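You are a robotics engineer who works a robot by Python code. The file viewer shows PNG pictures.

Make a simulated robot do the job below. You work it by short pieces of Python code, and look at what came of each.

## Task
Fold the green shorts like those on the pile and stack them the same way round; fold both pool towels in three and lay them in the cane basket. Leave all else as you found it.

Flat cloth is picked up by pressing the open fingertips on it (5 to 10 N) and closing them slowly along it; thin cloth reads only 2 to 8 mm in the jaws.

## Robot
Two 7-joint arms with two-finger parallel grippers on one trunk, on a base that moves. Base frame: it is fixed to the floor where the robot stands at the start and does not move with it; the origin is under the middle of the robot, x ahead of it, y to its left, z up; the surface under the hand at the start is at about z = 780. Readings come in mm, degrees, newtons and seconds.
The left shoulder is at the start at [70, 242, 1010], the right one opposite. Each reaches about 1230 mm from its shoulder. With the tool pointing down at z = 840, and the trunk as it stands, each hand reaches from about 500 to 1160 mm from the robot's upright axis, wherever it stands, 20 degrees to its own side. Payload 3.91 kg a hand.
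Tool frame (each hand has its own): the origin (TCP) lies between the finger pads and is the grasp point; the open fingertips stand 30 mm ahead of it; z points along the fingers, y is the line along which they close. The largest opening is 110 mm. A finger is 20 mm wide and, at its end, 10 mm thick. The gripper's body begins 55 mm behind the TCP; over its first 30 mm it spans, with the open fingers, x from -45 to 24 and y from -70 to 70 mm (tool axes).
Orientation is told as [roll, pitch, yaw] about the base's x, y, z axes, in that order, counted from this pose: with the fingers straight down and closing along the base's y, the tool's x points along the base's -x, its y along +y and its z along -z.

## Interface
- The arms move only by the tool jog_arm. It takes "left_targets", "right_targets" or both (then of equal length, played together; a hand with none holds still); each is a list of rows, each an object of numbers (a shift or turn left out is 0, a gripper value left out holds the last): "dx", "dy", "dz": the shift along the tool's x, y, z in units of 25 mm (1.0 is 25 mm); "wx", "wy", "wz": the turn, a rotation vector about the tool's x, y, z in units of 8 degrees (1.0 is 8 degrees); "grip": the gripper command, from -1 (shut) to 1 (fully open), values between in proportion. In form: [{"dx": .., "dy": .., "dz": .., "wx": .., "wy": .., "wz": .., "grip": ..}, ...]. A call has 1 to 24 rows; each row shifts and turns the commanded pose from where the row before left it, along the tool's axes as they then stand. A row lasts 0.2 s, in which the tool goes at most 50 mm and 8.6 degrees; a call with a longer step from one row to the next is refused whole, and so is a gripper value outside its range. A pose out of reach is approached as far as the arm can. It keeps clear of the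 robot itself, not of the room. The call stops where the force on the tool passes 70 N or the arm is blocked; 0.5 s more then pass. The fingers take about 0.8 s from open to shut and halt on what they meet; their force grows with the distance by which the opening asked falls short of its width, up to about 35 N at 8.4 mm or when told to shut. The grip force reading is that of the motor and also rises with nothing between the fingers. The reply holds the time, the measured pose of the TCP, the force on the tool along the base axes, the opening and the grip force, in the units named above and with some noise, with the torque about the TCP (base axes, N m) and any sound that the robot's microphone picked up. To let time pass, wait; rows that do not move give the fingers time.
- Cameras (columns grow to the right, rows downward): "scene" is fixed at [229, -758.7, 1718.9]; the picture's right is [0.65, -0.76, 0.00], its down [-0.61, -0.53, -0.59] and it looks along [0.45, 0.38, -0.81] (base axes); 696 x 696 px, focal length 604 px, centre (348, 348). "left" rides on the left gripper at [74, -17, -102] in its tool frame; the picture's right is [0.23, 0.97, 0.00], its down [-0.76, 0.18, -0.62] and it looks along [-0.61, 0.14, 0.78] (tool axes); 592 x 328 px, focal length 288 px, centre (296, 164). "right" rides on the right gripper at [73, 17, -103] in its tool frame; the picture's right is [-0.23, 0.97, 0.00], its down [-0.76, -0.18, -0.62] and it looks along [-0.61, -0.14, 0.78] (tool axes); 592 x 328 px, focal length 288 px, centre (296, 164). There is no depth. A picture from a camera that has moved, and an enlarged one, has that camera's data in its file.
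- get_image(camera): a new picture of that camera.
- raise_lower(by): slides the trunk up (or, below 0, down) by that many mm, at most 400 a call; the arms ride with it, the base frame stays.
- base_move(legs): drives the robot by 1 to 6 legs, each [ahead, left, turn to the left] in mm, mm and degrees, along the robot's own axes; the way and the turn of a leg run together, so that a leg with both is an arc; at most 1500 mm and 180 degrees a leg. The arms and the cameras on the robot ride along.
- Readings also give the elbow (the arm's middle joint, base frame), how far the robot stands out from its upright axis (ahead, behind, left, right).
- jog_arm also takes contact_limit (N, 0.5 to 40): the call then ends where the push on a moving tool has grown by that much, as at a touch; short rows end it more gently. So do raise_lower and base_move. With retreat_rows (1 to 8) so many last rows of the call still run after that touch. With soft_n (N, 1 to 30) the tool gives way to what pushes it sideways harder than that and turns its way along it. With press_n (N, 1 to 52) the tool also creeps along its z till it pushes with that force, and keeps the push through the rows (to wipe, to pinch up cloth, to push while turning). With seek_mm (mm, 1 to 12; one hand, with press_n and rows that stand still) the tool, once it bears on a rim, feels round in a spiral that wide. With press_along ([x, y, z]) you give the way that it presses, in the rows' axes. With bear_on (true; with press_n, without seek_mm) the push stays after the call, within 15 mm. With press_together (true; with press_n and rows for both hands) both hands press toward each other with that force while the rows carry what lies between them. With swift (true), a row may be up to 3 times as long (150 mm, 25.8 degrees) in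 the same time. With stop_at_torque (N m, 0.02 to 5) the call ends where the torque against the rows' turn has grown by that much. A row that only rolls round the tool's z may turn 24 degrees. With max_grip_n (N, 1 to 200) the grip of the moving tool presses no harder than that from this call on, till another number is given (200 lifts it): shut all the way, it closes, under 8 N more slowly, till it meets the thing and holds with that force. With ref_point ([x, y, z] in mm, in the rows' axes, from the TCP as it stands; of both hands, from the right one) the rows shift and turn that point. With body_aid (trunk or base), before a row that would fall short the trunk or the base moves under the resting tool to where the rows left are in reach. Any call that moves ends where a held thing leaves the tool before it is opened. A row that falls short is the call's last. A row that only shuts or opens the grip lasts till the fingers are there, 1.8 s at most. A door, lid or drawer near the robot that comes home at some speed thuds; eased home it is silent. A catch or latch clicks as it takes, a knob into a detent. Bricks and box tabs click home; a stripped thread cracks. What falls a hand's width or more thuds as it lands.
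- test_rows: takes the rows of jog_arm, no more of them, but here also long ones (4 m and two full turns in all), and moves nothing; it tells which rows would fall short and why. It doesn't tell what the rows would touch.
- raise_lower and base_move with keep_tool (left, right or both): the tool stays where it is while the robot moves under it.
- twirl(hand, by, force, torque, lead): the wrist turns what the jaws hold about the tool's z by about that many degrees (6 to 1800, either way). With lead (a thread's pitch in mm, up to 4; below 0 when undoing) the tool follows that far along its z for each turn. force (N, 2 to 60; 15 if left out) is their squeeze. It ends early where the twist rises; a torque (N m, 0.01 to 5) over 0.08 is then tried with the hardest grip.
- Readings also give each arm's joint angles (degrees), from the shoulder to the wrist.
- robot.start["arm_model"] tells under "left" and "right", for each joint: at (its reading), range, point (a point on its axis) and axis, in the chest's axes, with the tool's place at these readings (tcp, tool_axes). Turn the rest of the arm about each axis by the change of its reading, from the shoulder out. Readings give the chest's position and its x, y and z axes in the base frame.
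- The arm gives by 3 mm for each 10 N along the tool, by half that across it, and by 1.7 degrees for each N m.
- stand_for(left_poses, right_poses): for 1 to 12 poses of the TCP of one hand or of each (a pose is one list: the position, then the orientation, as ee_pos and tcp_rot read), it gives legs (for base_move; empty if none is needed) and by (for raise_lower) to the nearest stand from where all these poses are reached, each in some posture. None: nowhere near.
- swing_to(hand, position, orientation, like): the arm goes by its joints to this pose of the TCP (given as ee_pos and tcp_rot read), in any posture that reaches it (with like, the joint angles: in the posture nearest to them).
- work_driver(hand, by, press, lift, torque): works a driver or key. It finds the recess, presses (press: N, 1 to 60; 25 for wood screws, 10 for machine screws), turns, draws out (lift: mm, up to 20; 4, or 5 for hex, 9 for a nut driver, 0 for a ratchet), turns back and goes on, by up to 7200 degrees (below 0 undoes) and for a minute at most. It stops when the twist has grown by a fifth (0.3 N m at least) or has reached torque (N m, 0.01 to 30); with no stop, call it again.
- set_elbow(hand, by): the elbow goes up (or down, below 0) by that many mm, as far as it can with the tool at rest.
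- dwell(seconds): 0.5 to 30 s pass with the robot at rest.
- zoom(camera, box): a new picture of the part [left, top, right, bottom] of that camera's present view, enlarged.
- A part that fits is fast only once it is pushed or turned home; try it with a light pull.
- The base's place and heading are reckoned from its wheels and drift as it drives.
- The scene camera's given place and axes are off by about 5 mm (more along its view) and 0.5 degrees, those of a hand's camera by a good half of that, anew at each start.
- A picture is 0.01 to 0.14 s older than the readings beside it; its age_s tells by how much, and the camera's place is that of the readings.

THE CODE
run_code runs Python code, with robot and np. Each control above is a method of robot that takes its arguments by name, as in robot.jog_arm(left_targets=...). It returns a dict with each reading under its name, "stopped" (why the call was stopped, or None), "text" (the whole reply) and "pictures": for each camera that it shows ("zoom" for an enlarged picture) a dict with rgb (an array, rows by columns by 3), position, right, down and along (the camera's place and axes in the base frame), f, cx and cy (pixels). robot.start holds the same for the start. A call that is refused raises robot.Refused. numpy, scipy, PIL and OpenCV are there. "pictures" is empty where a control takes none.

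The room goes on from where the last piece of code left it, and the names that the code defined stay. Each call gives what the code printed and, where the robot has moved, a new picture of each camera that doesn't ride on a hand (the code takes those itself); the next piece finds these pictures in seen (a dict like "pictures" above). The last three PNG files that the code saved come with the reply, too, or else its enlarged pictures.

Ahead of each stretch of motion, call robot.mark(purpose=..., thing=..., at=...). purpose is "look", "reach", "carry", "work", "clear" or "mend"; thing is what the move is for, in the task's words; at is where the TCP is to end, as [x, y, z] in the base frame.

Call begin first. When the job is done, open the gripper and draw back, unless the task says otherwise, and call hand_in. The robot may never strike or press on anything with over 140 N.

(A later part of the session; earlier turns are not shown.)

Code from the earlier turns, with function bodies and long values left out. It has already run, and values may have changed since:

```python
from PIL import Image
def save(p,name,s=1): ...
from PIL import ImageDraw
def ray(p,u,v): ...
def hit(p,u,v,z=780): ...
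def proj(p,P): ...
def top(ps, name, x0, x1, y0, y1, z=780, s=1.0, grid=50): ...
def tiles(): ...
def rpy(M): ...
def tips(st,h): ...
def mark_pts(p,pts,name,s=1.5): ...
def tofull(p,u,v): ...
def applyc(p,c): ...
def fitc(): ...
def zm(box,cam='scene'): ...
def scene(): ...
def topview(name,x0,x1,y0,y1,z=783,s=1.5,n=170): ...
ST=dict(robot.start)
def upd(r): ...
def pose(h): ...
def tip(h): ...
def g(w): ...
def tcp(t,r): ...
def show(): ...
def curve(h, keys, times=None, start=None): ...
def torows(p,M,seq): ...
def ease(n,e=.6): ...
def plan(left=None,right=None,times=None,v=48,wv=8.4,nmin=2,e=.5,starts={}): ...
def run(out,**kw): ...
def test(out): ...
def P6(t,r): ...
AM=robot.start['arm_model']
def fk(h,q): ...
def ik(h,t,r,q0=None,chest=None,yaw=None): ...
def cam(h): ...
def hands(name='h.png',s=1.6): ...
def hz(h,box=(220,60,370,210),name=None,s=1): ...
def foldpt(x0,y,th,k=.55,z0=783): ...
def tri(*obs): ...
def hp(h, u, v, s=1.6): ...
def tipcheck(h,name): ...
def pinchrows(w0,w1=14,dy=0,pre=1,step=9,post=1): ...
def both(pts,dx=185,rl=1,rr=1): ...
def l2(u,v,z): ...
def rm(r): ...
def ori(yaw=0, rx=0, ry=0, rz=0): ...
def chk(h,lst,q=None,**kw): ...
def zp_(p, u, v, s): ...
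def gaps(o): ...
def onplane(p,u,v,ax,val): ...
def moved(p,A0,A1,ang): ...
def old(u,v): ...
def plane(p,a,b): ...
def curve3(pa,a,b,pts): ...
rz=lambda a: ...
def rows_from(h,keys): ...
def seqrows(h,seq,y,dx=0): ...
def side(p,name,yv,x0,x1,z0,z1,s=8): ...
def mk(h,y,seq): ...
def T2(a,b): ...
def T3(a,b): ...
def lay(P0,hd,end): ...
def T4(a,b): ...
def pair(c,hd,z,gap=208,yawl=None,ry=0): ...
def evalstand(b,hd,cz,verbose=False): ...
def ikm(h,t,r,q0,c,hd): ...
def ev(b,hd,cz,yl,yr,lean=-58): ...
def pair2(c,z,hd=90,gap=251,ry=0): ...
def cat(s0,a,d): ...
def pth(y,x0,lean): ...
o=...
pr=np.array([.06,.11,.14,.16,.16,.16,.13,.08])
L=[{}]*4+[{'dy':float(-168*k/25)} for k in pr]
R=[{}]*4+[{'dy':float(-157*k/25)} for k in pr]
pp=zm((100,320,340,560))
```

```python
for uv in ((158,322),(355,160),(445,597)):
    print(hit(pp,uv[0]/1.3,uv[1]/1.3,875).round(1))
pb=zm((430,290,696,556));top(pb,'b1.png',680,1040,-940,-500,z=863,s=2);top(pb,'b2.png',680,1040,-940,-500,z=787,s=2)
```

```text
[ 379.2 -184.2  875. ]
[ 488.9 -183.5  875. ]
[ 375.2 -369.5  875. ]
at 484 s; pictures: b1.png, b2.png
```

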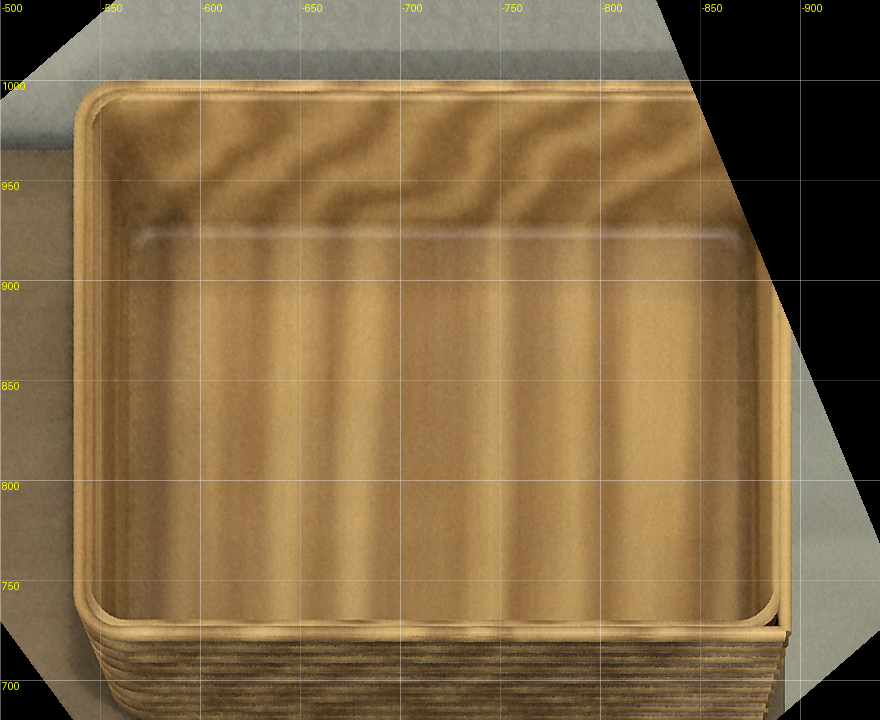

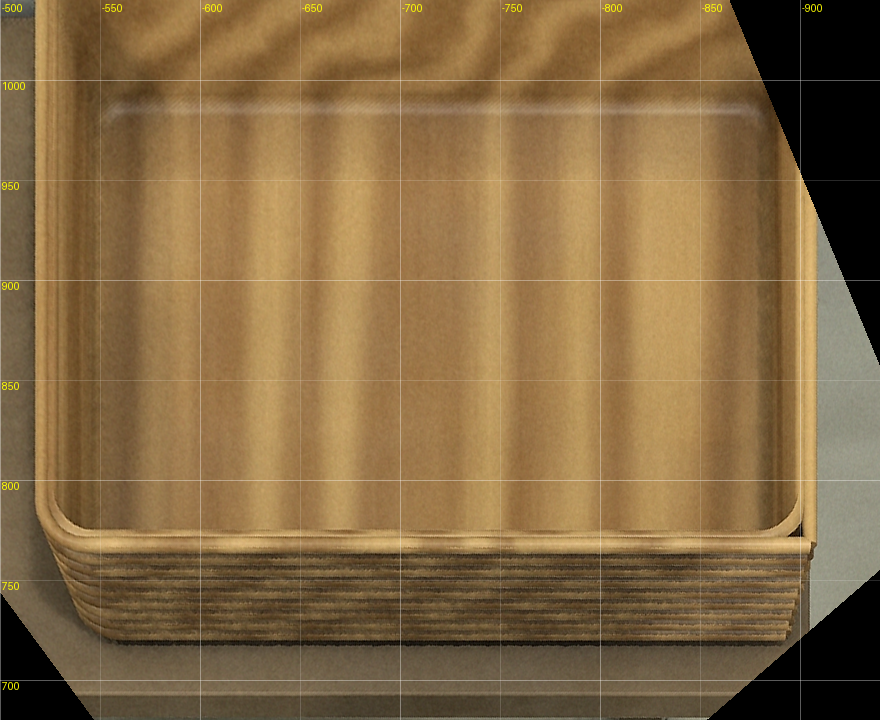

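```python
robot.mark(purpose='reach',thing='orange pool towel',at=list(tcp((342,-360,781),ori(-90,0,-58))))
def pth(y0,y,lean):
    return [((429,y0,808),ori(-90,0,-4),30),((395,(y0+y)/2,832),ori(-90,0,-24),40),((348,y,820),ori(-90,0,-45),56),((340,y,781),ori(-90,0,lean),62)]
o=plan(left=pth(-165,-158,-60),right=pth(-351,-360,-58),v=30)
test(o)
r=run(o); show()
pp=zm((100,320,340,560));save(pp,'z.png',1.3);top(pp,'t.png',320,620,-480,-50,z=790,s=2)
ps=hands()
```

```text
10 rows: every row is in reach
t 486.7 stopped None
left tip [ 338.  -158.2  778.6] rot [59.5, 0.0, -90.0] F [-0.4, 0.7, -0.5] w 62.6 gf 0.2 q [61.1, 65.2, -99.7, 134.1, -8.8, -62.5, 3.0] el [-72.0, 262.0, 1054.0]
right tip [ 339.1 -360.7  778.6] rot [58.0, 0.3, -89.8] F [-0.4, -0.7, -0.2] w 61.9 gf 0.0 q [90.7, 10.7, -128.2, 124.9, -156.5, 100.4, 47.1] el [381.0, -717.0, 1168.0]
at 487 s; pictures: scene, z.png, t.png, h.png
```

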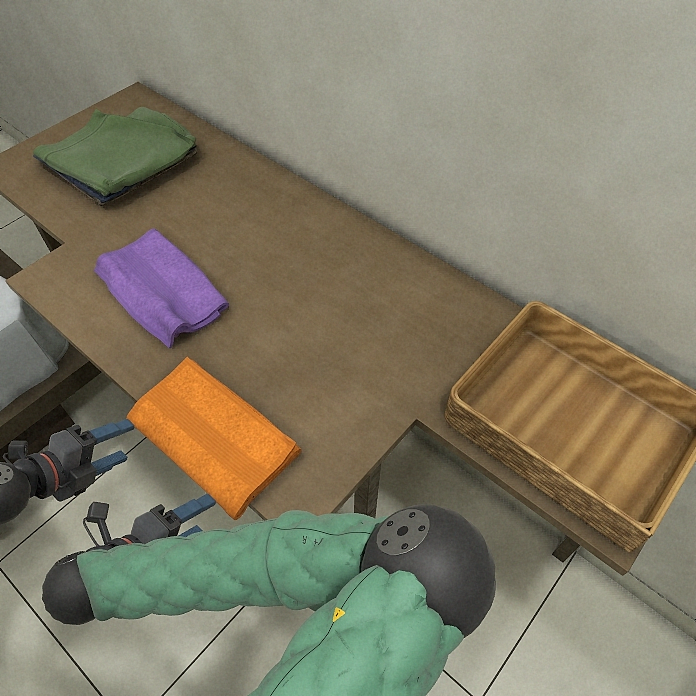

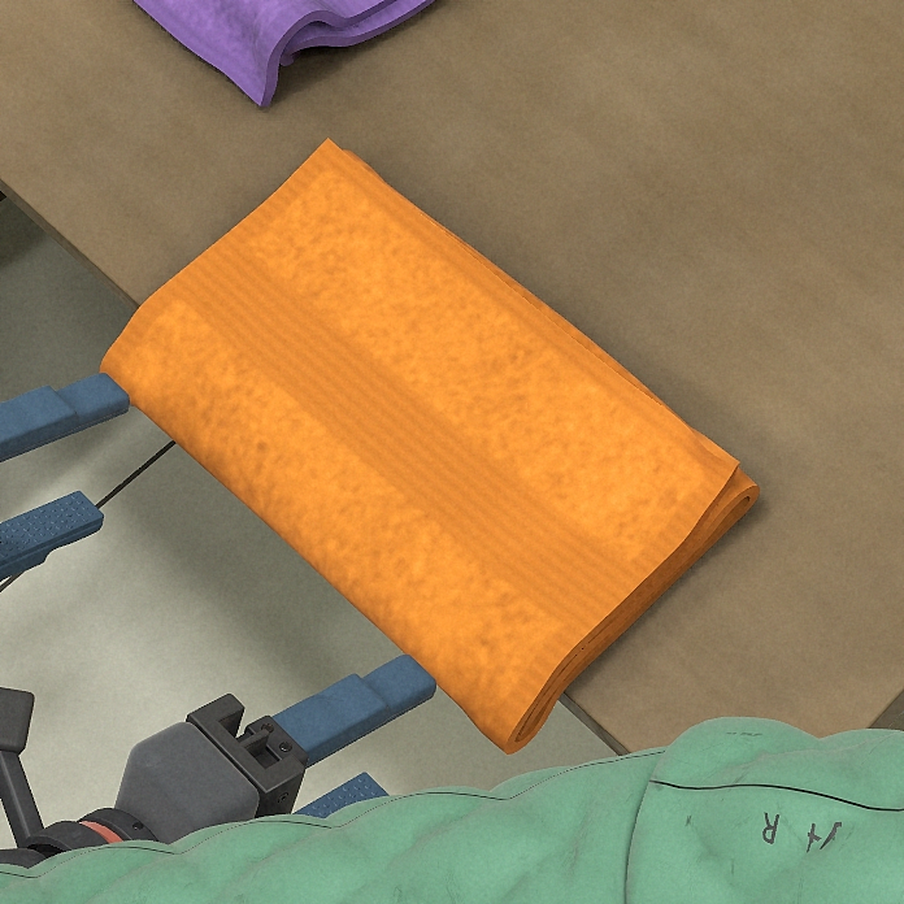

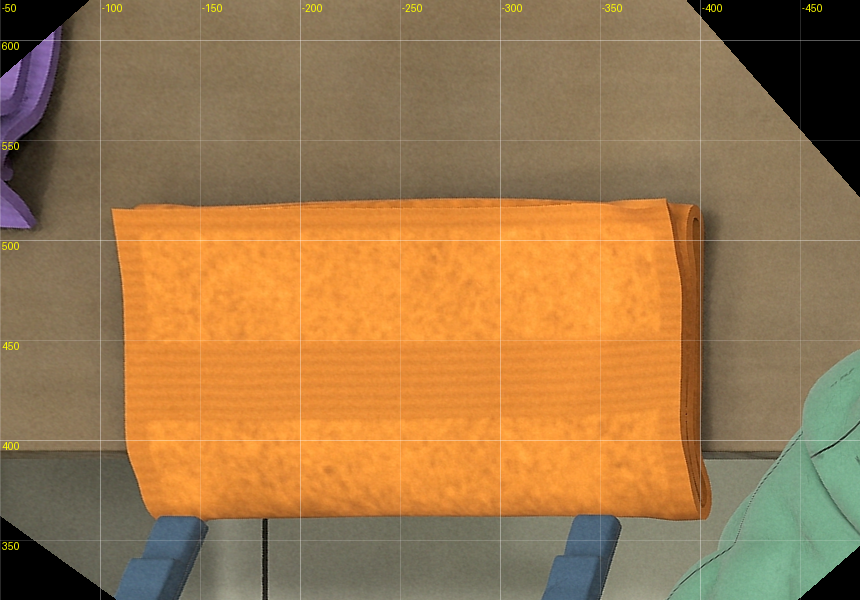

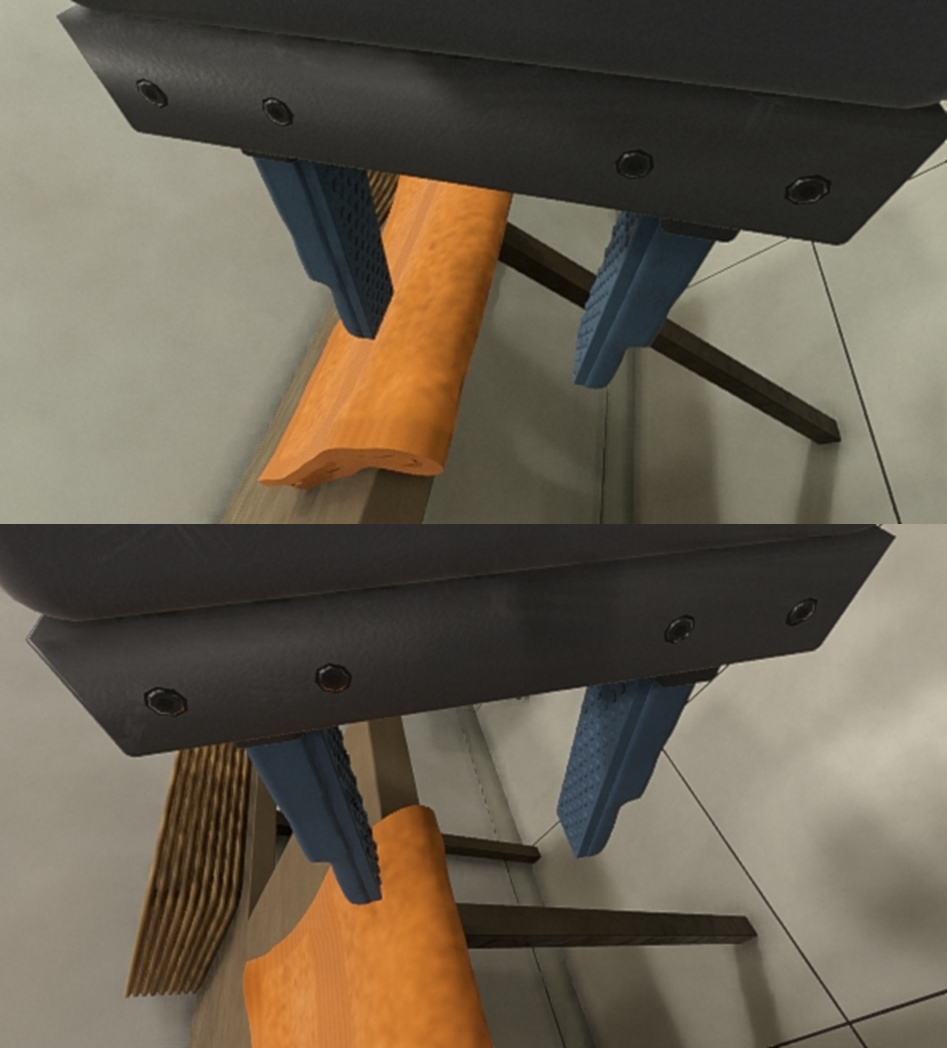

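```python
robot.mark(purpose='reach',thing='orange pool towel',at=list(tcp((393,-360,792),ori(-90,0,-58))))
def rows(h,y,a): return seqrows(h,[(350,777,a,66),(372,776,a,66),(394,776,a,66),(408,776,a,66),(408,777,a,62),(404,782,a,50),(400,787,a,36),(396,791,a,22),(393.5,792,a,0),(393.5,792,a,0),(393.5,792,a,0),(393.5,792,a,0)],y)
r=upd(robot.jog_arm(left_targets=rows('left',-156,-60),right_targets=rows('right',-358,-58))); show()
ps=hands()
pp=zm((100,320,340,560));save(pp,'z.png',1.3)
```

```text
t 489.2 stopped None
left tip [ 393.4 -155.2  792.3] rot [60.1, -0.2, -89.5] F [0.3, 0.1, -0.4] w 7.9 gf 35.4 q [64.8, 62.6, -98.5, 129.6, -4.1, -60.4, 1.8] el [-43.0, 253.0, 1059.0]
right tip [ 393.9 -357.9  791. ] rot [57.8, -0.5, -89.9] F [-0.1, -0.8, 0.7] w 7.6 gf 35.2 q [93.6, 12.5, -127.6, 121.1, -154.9, 94.6, 43.5] el [381.0, -733.0, 1194.0]
at 489 s; pictures: scene, h.png, z.png
```

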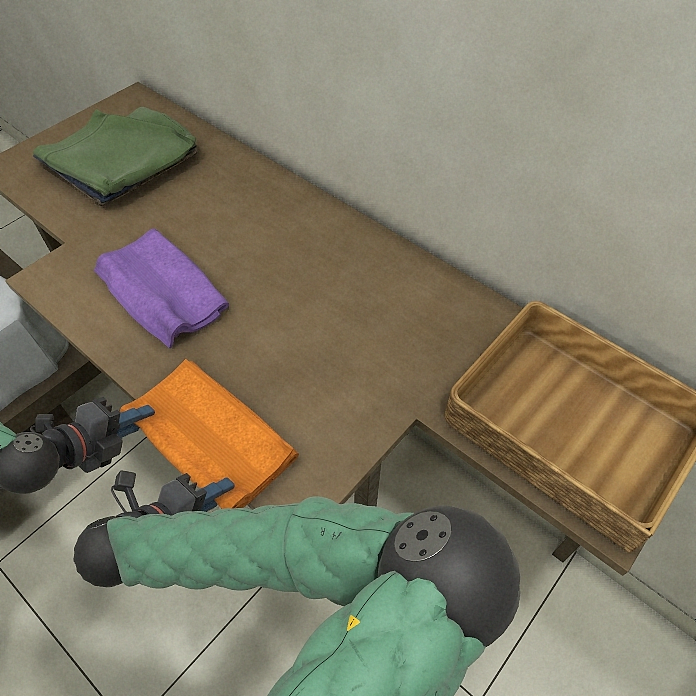

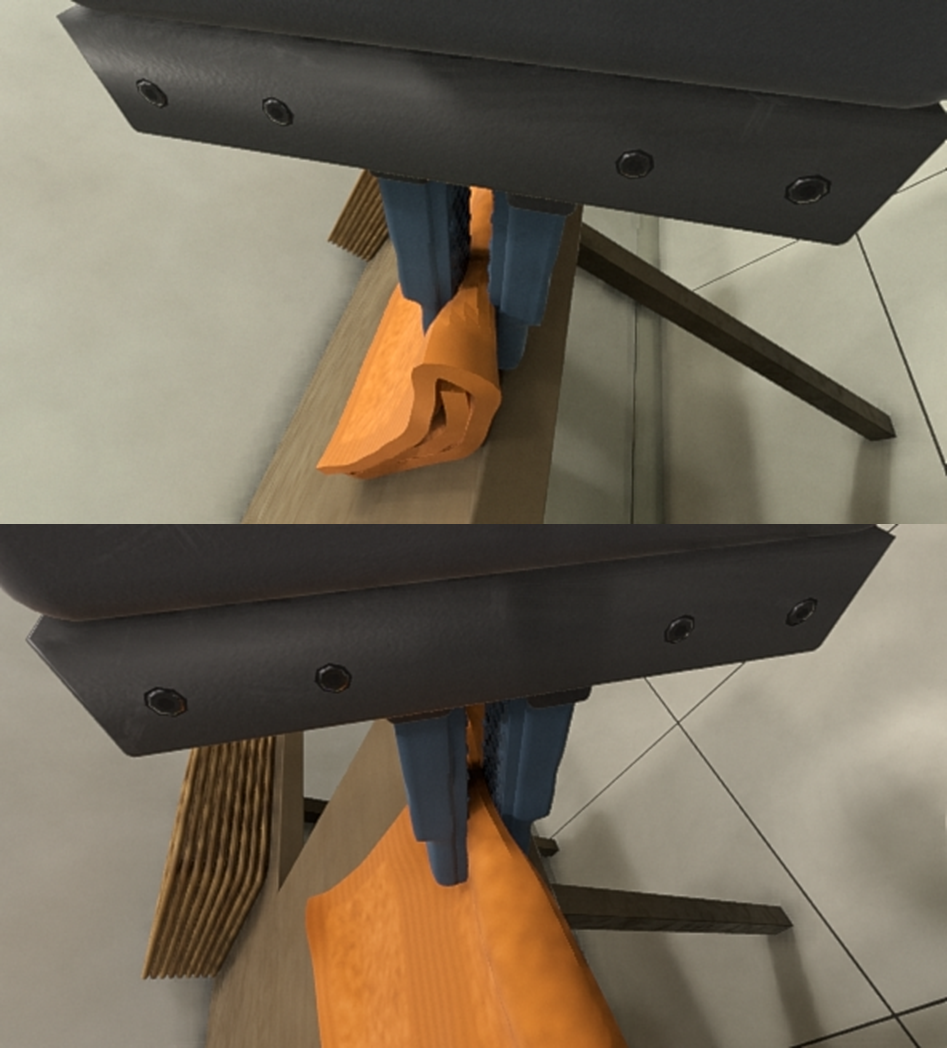

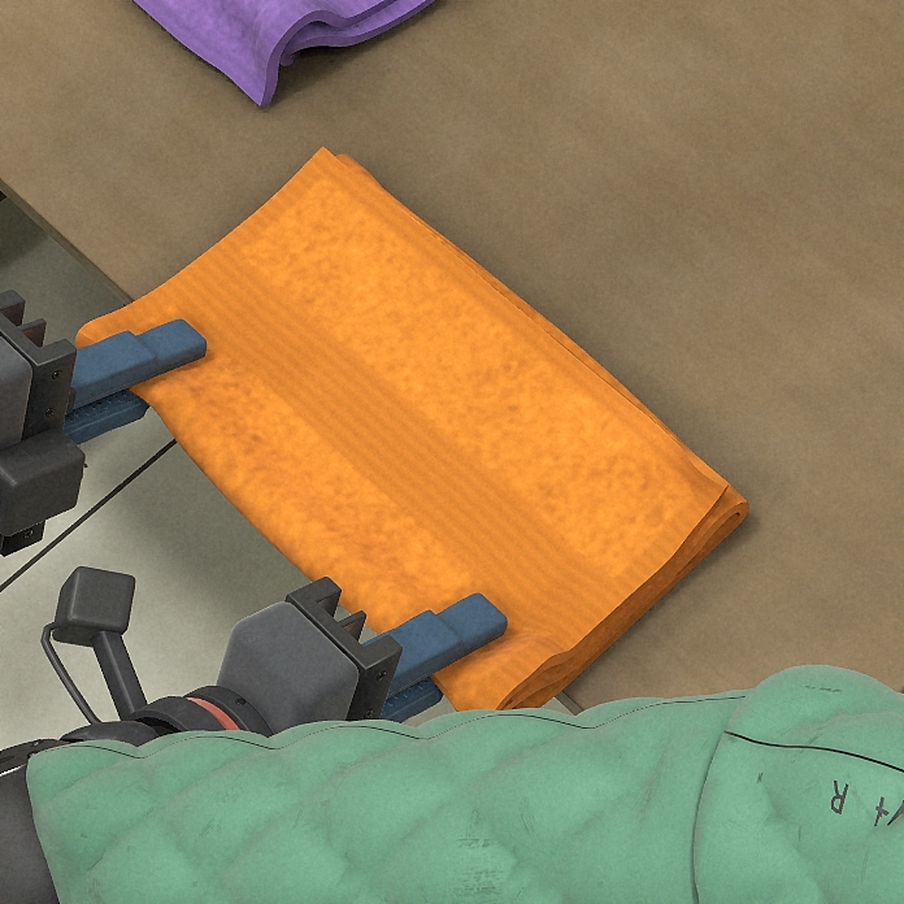

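```python
def P6(t,R): return [float(x) for x in list(tcp(t,R))+list(rpy(R))]
YL,YR=-717+101.5,-717-101.5
keys=[(900,1010,-15),(955,915,-15),(900,860,-20),(835,813,-30),(790,900,-20)]
print(robot.stand_for(left_poses=[P6((x,YL,z),ori(-90,0,a)) for x,z,a in keys],right_poses=[P6((x,YR,z),ori(-90,0,a)) for x,z,a in keys])['text'])
print(r['text'])
```

```text
legs: [[300.0, -225.0, 0.0]]
by: 0.0
clock: 489.2
left_ee_pos: [367.4, -155.4, 807.3]
left_tcp_rot: [60.1, -0.2, -89.5]
left_contact_force: [0.3, 0.1, -0.4]
left_mean force: [0.26, 0.16, -0.36]
left_ft_torque: [-0.04, -0.06, -0.05]
left_width: 7.9
left_grasp_force: 35.4
left_joint angles: [64.8, 62.6, -98.5, 129.6, -4.1, -60.4, 1.8]
left_elbow: [-43.0, 253.0, 1059.0]
right_ee_pos: [368.5, -357.8, 807.0]
right_tcp_rot: [57.8, -0.5, -89.9]
right_contact_force: [-0.1, -0.8, 0.7]
right_mean force: [-0.16, -0.78, 0.56]
right_ft_torque: [0.05, -0.05, 0.11]
right_width: 7.6
right_grasp_force: 35.2
right_joint angles: [93.6, 12.5, -127.6, 121.1, -154.9, 94.6, 43.5]
right_elbow: [381.0, -733.0, 1194.0]
left joints allow a turn about the tool's z of: [200.0, -280.0]
right joints allow a turn about the tool's z of: [140.0, -240.0]
trunk travel left (down, up): [-628.0, 312.0]
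robot x, y, heading: [-258.7, -491.1, 8.1]
stands out: [710.0, 270.0, 790.0, 420.0]
chest position: [-254.1, -485.8, 1182.5]
chest axes: [[0.9902, 0.1395, -0.0086], [-0.1395, 0.9902, -0.003], [0.0081, 0.0042, 1.0]]
at 489 s; pictures: scene
```

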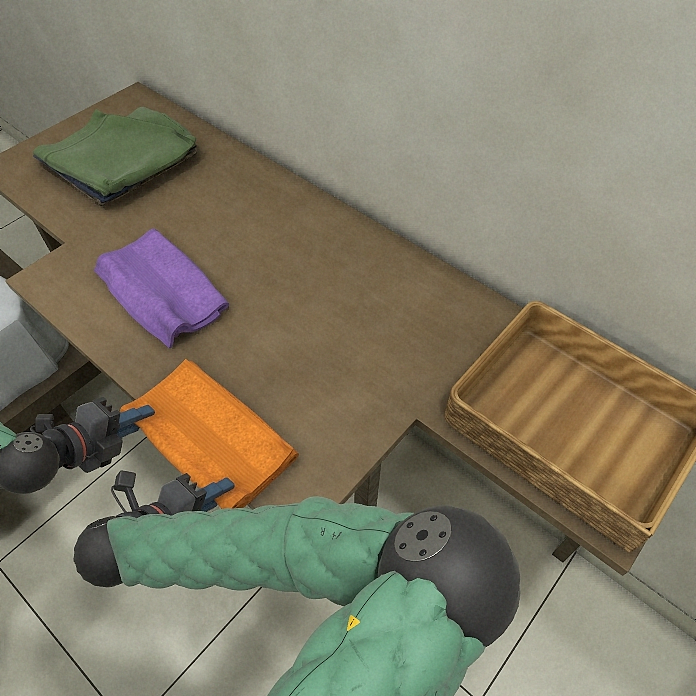

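```python
print(np.array(AM['left']['range']).round().tolist());print(np.array(AM['right']['range']).round().tolist())
for B in [(32,-333,-8.6),(20,-520,0),(30,-600,0),(40,-640,8.1)]:
    print(B)
    for h,Y,q in(('left',YL,[86,28,-95,62,90,-82,-64]),('right',YR,[91,18,-104,68,-83,77,-32])):
        for x,z,a in [(955,915,-15),(835,813,-30)]:
            q,e,pts=ik(h,(x,Y,z),ori(-90,0,a),q,chest=(B[0]+4,B[1]+4,1183),yaw=B[2]);print('  ',h,x,round(e,1),q.round(),pts[3].round())
```

```text
[[-66.0, 170.0], [-23.0, 147.0], [-147.0, 147.0], [2.0, 144.0], [-164.0, 164.0], [-115.0, 115.0], [-172.0, 172.0]]
[[-66.0, 170.0], [-23.0, 147.0], [-147.0, 147.0], [2.0, 144.0], [-164.0, 164.0], [-115.0, 115.0], [-172.0, 172.0]]
(32, -333, -8.6)
   left 955 0.0 [ 89.   5. -96.  63.  78. -79. -21.] [ 670. -172. 1174.]
   left 835 0.0 [  84.    9. -103.   87.   54.  -77.    5.] [ 671. -133. 1125.]
   right 955 0.0 [  94.   42. -104.   74.  -90.   67.  -65.] [ 429. -975. 1208.]
   right 835 0.0 [  86.   57. -104.  100. -117.   50.  -45.] [  311. -1058.  1153.]
(20, -520, 0)
   left 955 0.0 [ 89.  12. -95.  72.  77. -78. -27.] [ 622. -200. 1172.]
   left 835 0.0 [  82.   18. -100.   97.   51.  -75.   -3.] [ 606. -141. 1109.]
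   right 955 0.0 [  96.   44. -106.   85.  -95.   68.  -47.] [  499. -1107.  1220.]
   right 835 0.0 [  87.   56. -107.  109. -127.   58.  -23.] [  420. -1184.  1157.]
(30, -600, 0)
   left 955 0.0 [ 88.  20. -94.  80.  76. -78. -28.] [ 616. -204. 1170.]
   left 835 0.0 [ 81.  27. -99. 103.  49. -75.  -5.] [ 589. -144. 1102.]
   right 955 0.0 [  96.   39. -106.   87.  -96.   68.  -40.] [  537. -1151.  1225.]
   right 835 0.0 [  87.   49. -107.  110. -129.   62.  -15.] [  475. -1224.  1157.]
(40, -640, 8.1)
   left 955 0.0 [ 88.  13. -94.  77.  77. -77. -32.] [ 588. -225. 1170.]
   left 835 0.0 [ 81.  21. -99. 102.  49. -73.  -9.] [ 553. -155. 1098.]
   right 955 0.0 [  97.   48. -107.   94.  -98.   70.  -33.] [  575. -1188.  1224.]
   right 835 0.0 [  88.   57. -109.  116. -131.   65.   -9.] [  524. -1249.  1161.]
at 489 s; pictures: none, as the robot has not moved
```

```python
robot.mark(purpose='carry',thing='orange pool towel',at=list(tcp((480,-358,1010),ori(-90,0,-18))))
pts=[(422,850,-46),(462,925,-30),(480,1012,-18)]
o=plan(left=[((x,-155.5,z),ori(-90,0,a)) for x,z,a in pts],right=[((x,-358,z),ori(-90,0,a)) for x,z,a in pts],v=34)
test(o)
r=run(o); show()
ps=hands()
```

```text
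11 rows: every row is in reach
t 491.9 stopped None
left tip [ 479.5 -157.  1012.2] rot [18.1, 0.4, -90.2] F [-0.4, 0.1, -1.0] w 7.6 gf 35.1 q [96.5, 52.6, -92.7, 113.4, 79.3, -79.9, -36.3] el [67.0, 212.0, 1221.0]
right tip [ 479.5 -358.8 1012.4] rot [18.1, -0.1, -90.3] F [-0.2, -0.1, -0.5] w 6.8 gf 34.4 q [108.6, 25.1, -106.5, 108.8, -95.7, 77.0, 2.5] el [344.0, -849.0, 1333.0]
at 493 s; pictures: scene, h.png
```

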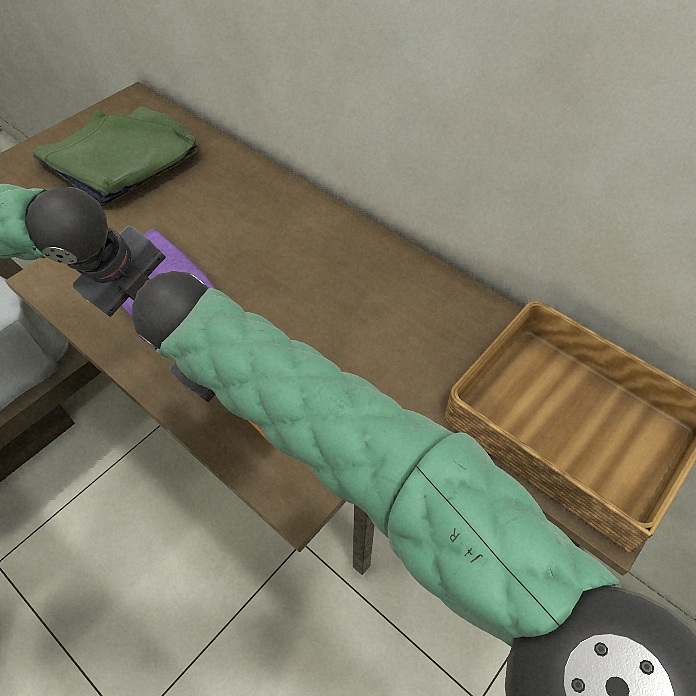

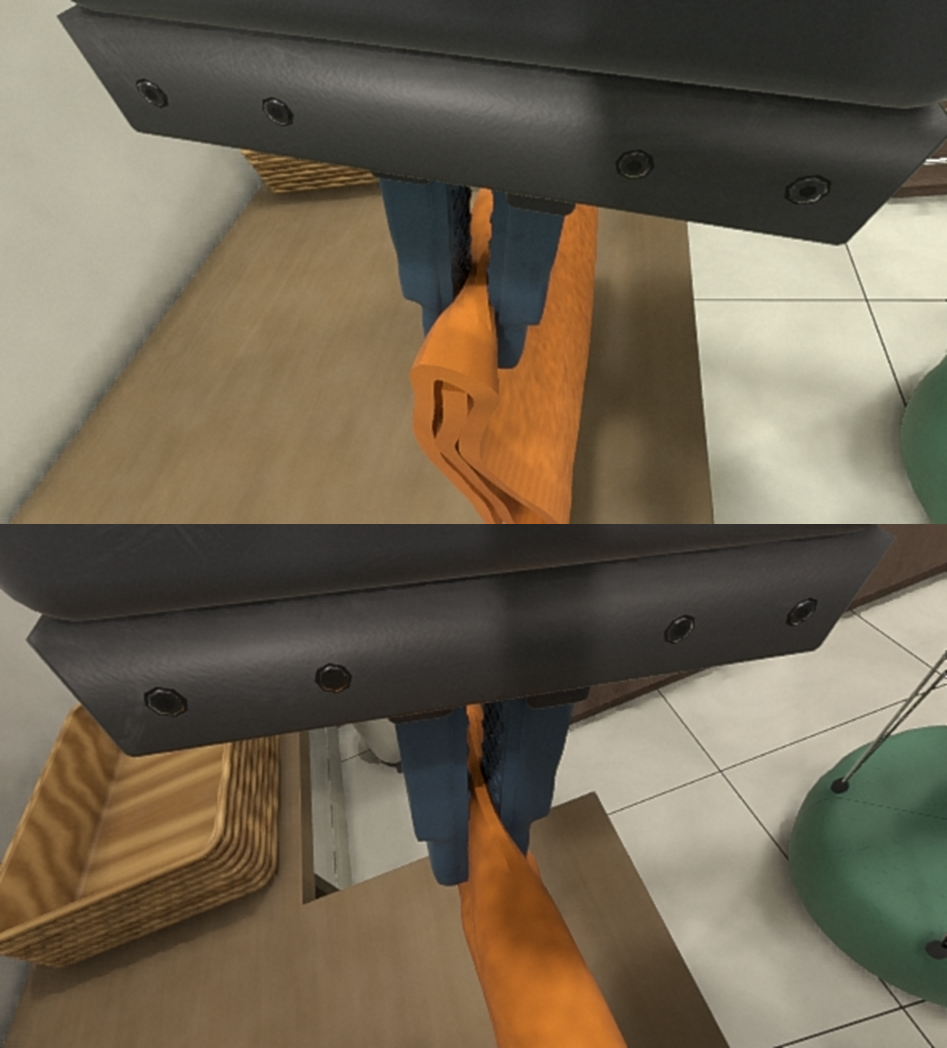

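```python
robot.mark(purpose='carry',thing='orange pool towel',at=[760,-475,1040])
r=upd(robot.base_move(legs=[[270,0,-10]])); show()
print(ST['robot x, y, heading'],ST['chest position'],ST['stands out'])
sc=scene();ps=hands()
```

```text
t 496.5 stopped None
left tip [ 791.7 -274.5 1011.3] rot [18.0, 0.2, -100.2] F [0.0, 0.2, -0.9] w 7.6 gf 35.3 q [96.4, 52.8, -92.7, 113.5, 79.3, -79.8, -36.4] el [448.0, 161.0, 1221.0]
right tip [ 757.2 -472.7 1012.5] rot [17.8, 0.1, -99.8] F [-0.2, -0.1, -0.6] w 6.8 gf 35.1 q [108.5, 25.2, -106.3, 108.9, -95.4, 76.9, 2.1] el [540.0, -934.0, 1333.0]
[4.7, -474.8, -1.8] [15.8, -474.0, 1181.7] [810.0, 270.0, 740.0, 520.0]
at 498 s; pictures: scene, h.png
```

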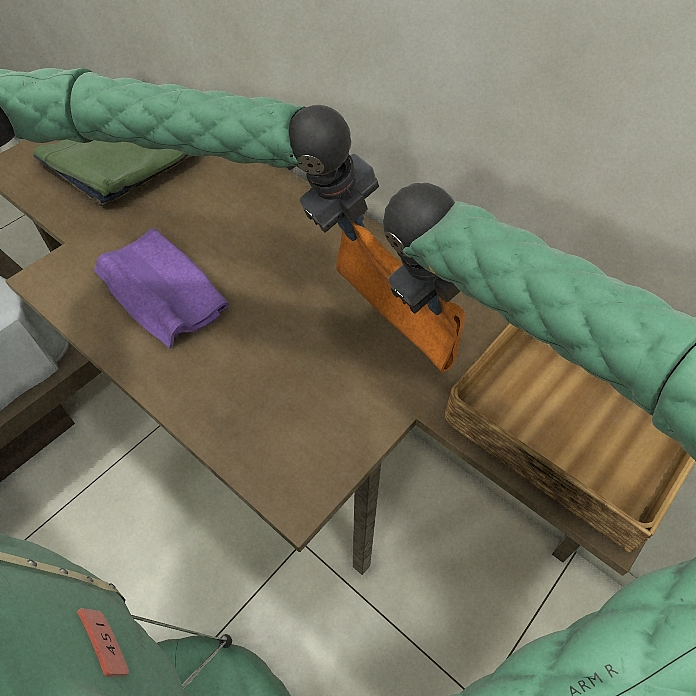

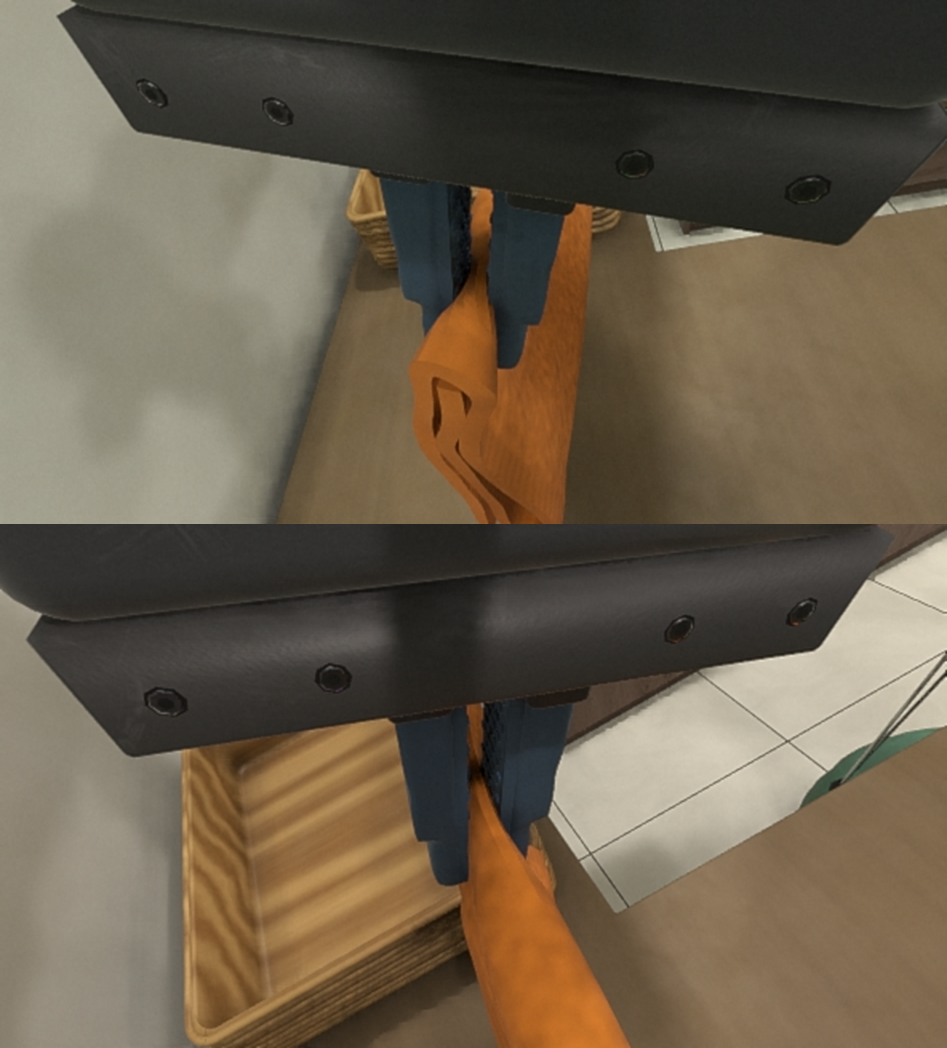

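```python
pp=zm((300,190,500,390))
im=Image.fromarray(np.asarray(pp['rgb']).astype(np.uint8)).resize((974,974),Image.LANCZOS);d=ImageDraw.Draw(im)
for h in('left','right'):
    p,M=pose(h)
    for sx in(-10,10):
        for sy in(-14,14):
            u,v=proj(pp,p+M@np.array([sx,sy,30]))*1.4;d.ellipse([u-2,v-2,u+2,v+2],fill='red')
im.save('z.png')
top(ps[1],'b1.png',680,1040,-940,-500,z=863,s=2)
```

```text
at 498 s; pictures: z.png, b1.png
```

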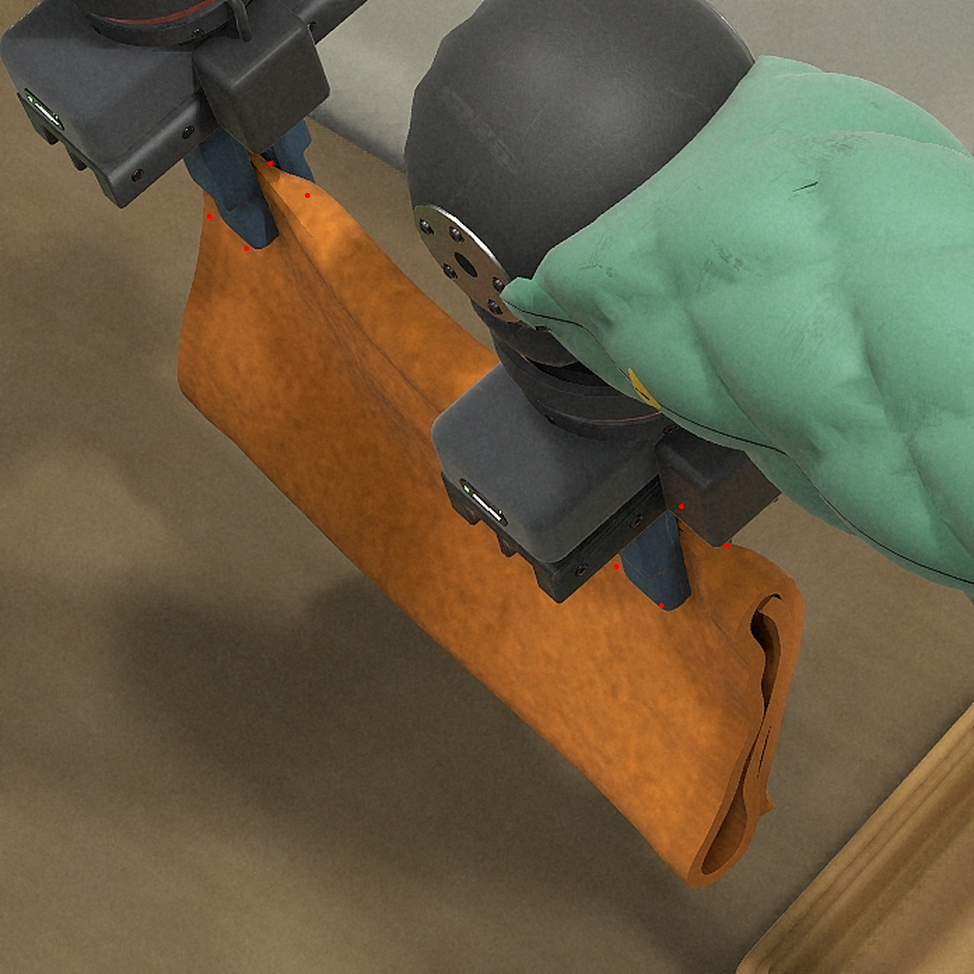

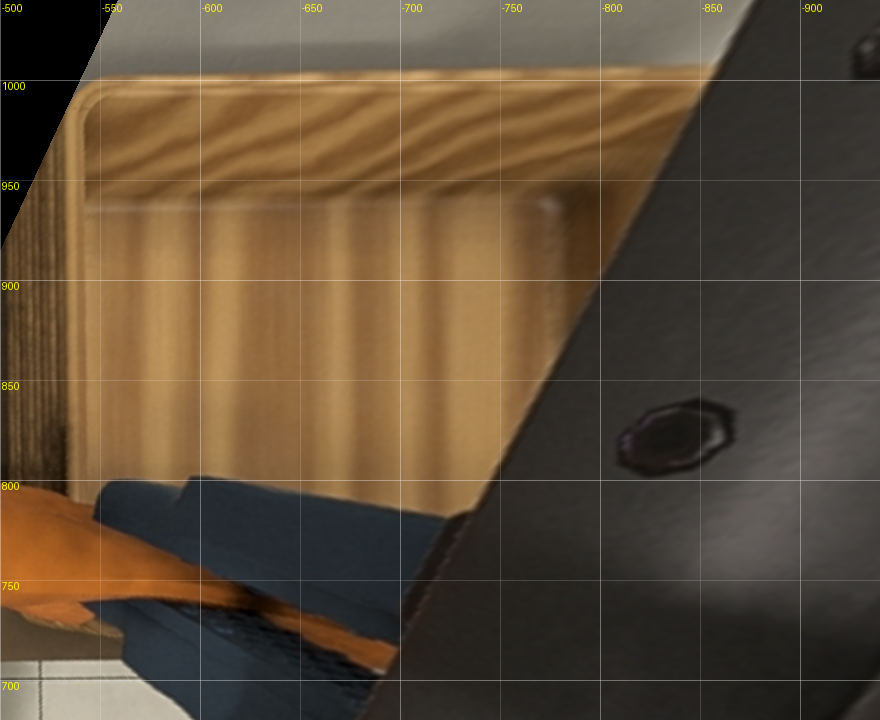

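```python
pr_,Mr=pose('right');tr=tip('right');u=(tr-tip('left'));u/=np.linalg.norm(u)
def on_end(px,py,off=41):
    o_,d_=ray(pp,px/1.4,py/1.4) if isinstance(ray(pp,0,0),tuple) else (np.array(pp['position']),ray(pp,px/1.4,py/1.4))
    s=((tr+u*off+np.array([0,-4,0]))-o_)@u/(d_@u);return o_+s*d_
print(tr, on_end(703,885).round(), on_end(772,810).round(), on_end(790,585).round())
gap=201.5
K=[pair2((835,-520),1015,85,gap,-18),pair2((905,-680),1012,89,gap,-17),pair2((940,-713),985,90,gap,-16),pair2((952,-713),932,90,gap,-16)]
o=plan(left=[k[0] for k in K],right=[k[1] for k in K],v=38);test(o);gaps(o)
```

```text
[ 757.24552256 -472.71184145 1012.53616172] [ 741. -516.  889.] [ 770. -521.  907.] [ 750. -517. 1040.]
16 rows: every row is in reach
[201. 200. 200. 200. 199. 199. 199. 199. 199. 200. 200. 200. 201. 202.
 202. 202.]
at 498 s; pictures: scene
```

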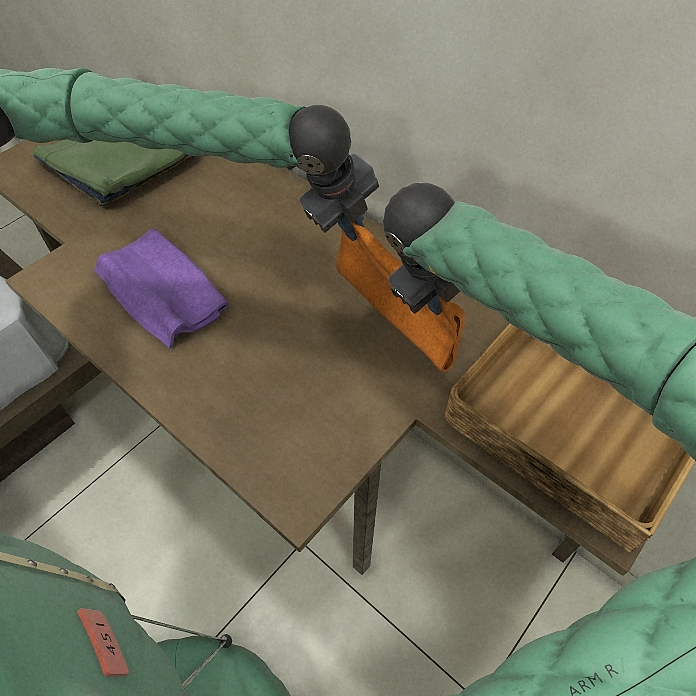

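```python
K=[pair2((835,-520),1015,85,gap+1.5,-18),pair2((908,-680),1013,89,gap+1,-17),pair2((946,-713),985,90,gap,-16),pair2((960,-713),930,90,gap,-16)]
o=plan(left=[k[0] for k in K],right=[k[1] for k in K],v=38);test(o)
robot.mark(purpose='carry',thing='orange pool towel',at=list(tcp(*K[-1][1])))
r=run(o); show()
ps=hands()
pp=zm((440,290,696,546));save(pp,'z.png',1.3)
```

```text
17 rows: every row is in reach
t 502.1 stopped None
left tip [ 960.3 -611.9  929.6] rot [16.2, 0.3, -90.1] F [0.1, 0.6, -1.2] w 7.6 gf 35.0 q [90.6, 11.0, -94.1, 71.4, 76.7, -78.7, -26.0] el [620.0, -186.0, 1183.0]
right tip [ 960.1 -814.5  930. ] rot [16.2, 0.1, -89.9] F [-0.3, 0.1, -0.3] w 6.8 gf 35.0 q [100.7, 42.7, -109.7, 83.4, -91.7, 65.4, -50.0] el [469.0, -1075.0, 1246.0]
at 503 s; pictures: scene, h.png, z.png
```

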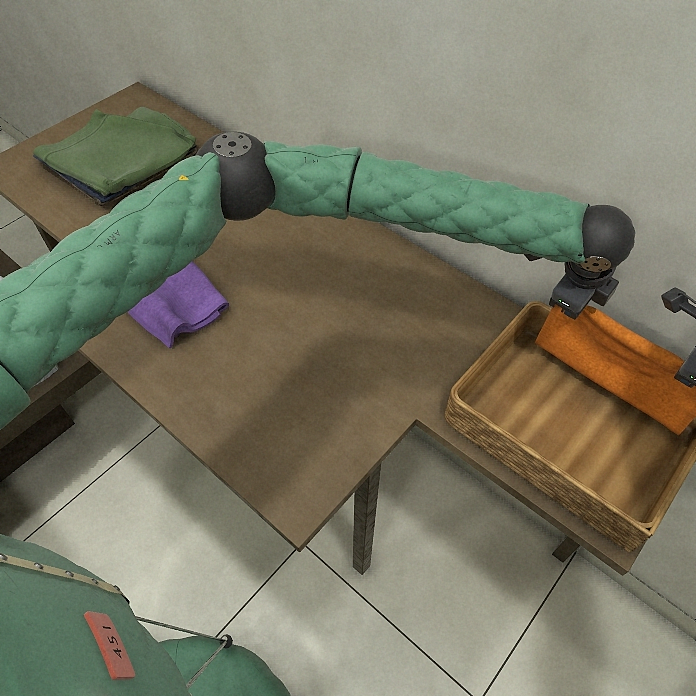

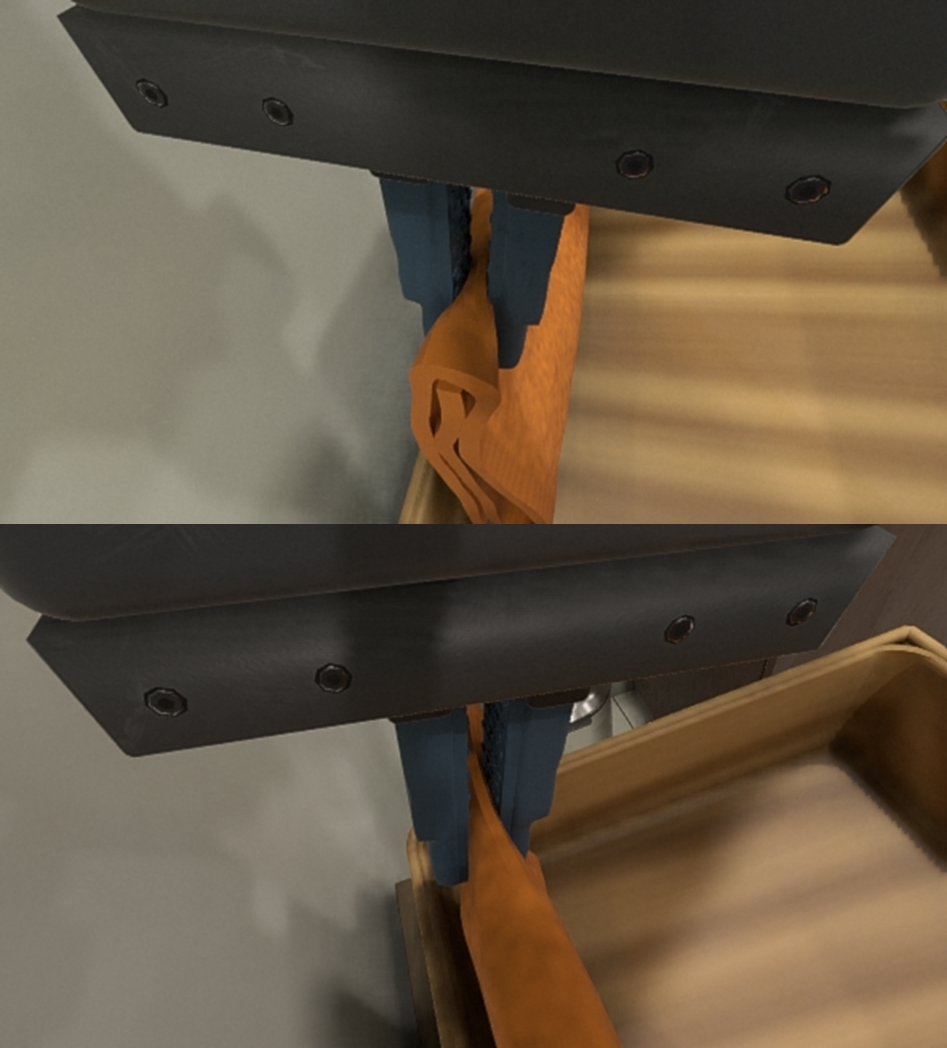

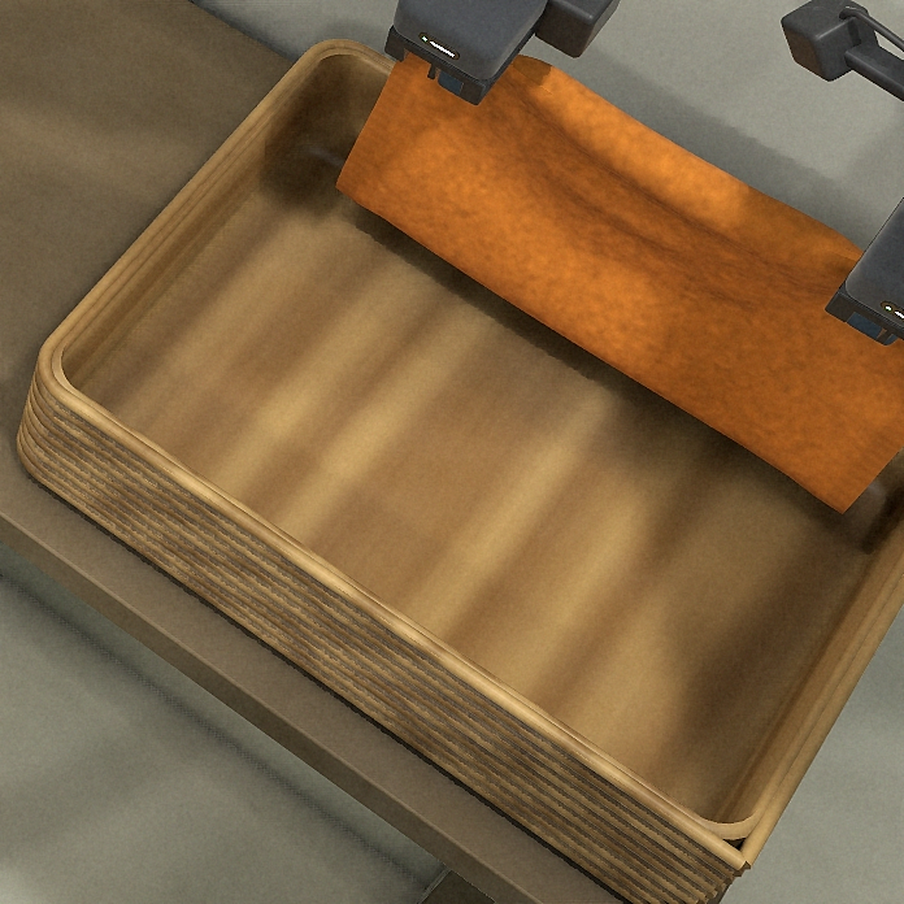

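```python
print(hit(pp,340/1.3,186/1.3,808).round(),hit(pp,843/1.3,513/1.3,808).round())
P=[(956,908,-17),(925,896,-20),(890,874,-23),(860,847,-25),(840,827,-27),(831,816,-27)]
K=[pair2((x,-713),z,90,gap,a) for x,z,a in P]
o=plan(left=[k[0] for k in K],right=[k[1] for k in K],v=18);test(o)
robot.mark(purpose='carry',thing='orange pool towel',at=list(tcp(*K[-1][1])))
r=run(o); show()
ps=hands()
pp=zm((440,290,696,546));save(pp,'z.png',1.3)
```

```text
[ 956. -584.  808.] [ 945. -864.  808.]
14 rows: every row is in reach
t 506.1 stopped None
left tip [ 830.6 -613.7  815.9] rot [26.7, -0.1, -90.0] F [0.1, 0.6, -0.9] w 7.6 gf 35.1 q [85.6, 16.3, -102.2, 94.7, 56.5, -74.2, -1.5] el [611.0, -136.0, 1137.0]
right tip [ 830.7 -813.5  815.8] rot [26.6, 0.0, -89.9] F [-0.3, 0.0, 0.0] w 6.8 gf 35.1 q [94.7, 53.9, -114.3, 106.5, -119.1, 54.6, -27.0] el [397.0, -1148.0, 1198.0]
at 506 s; pictures: scene, h.png, z.png
```

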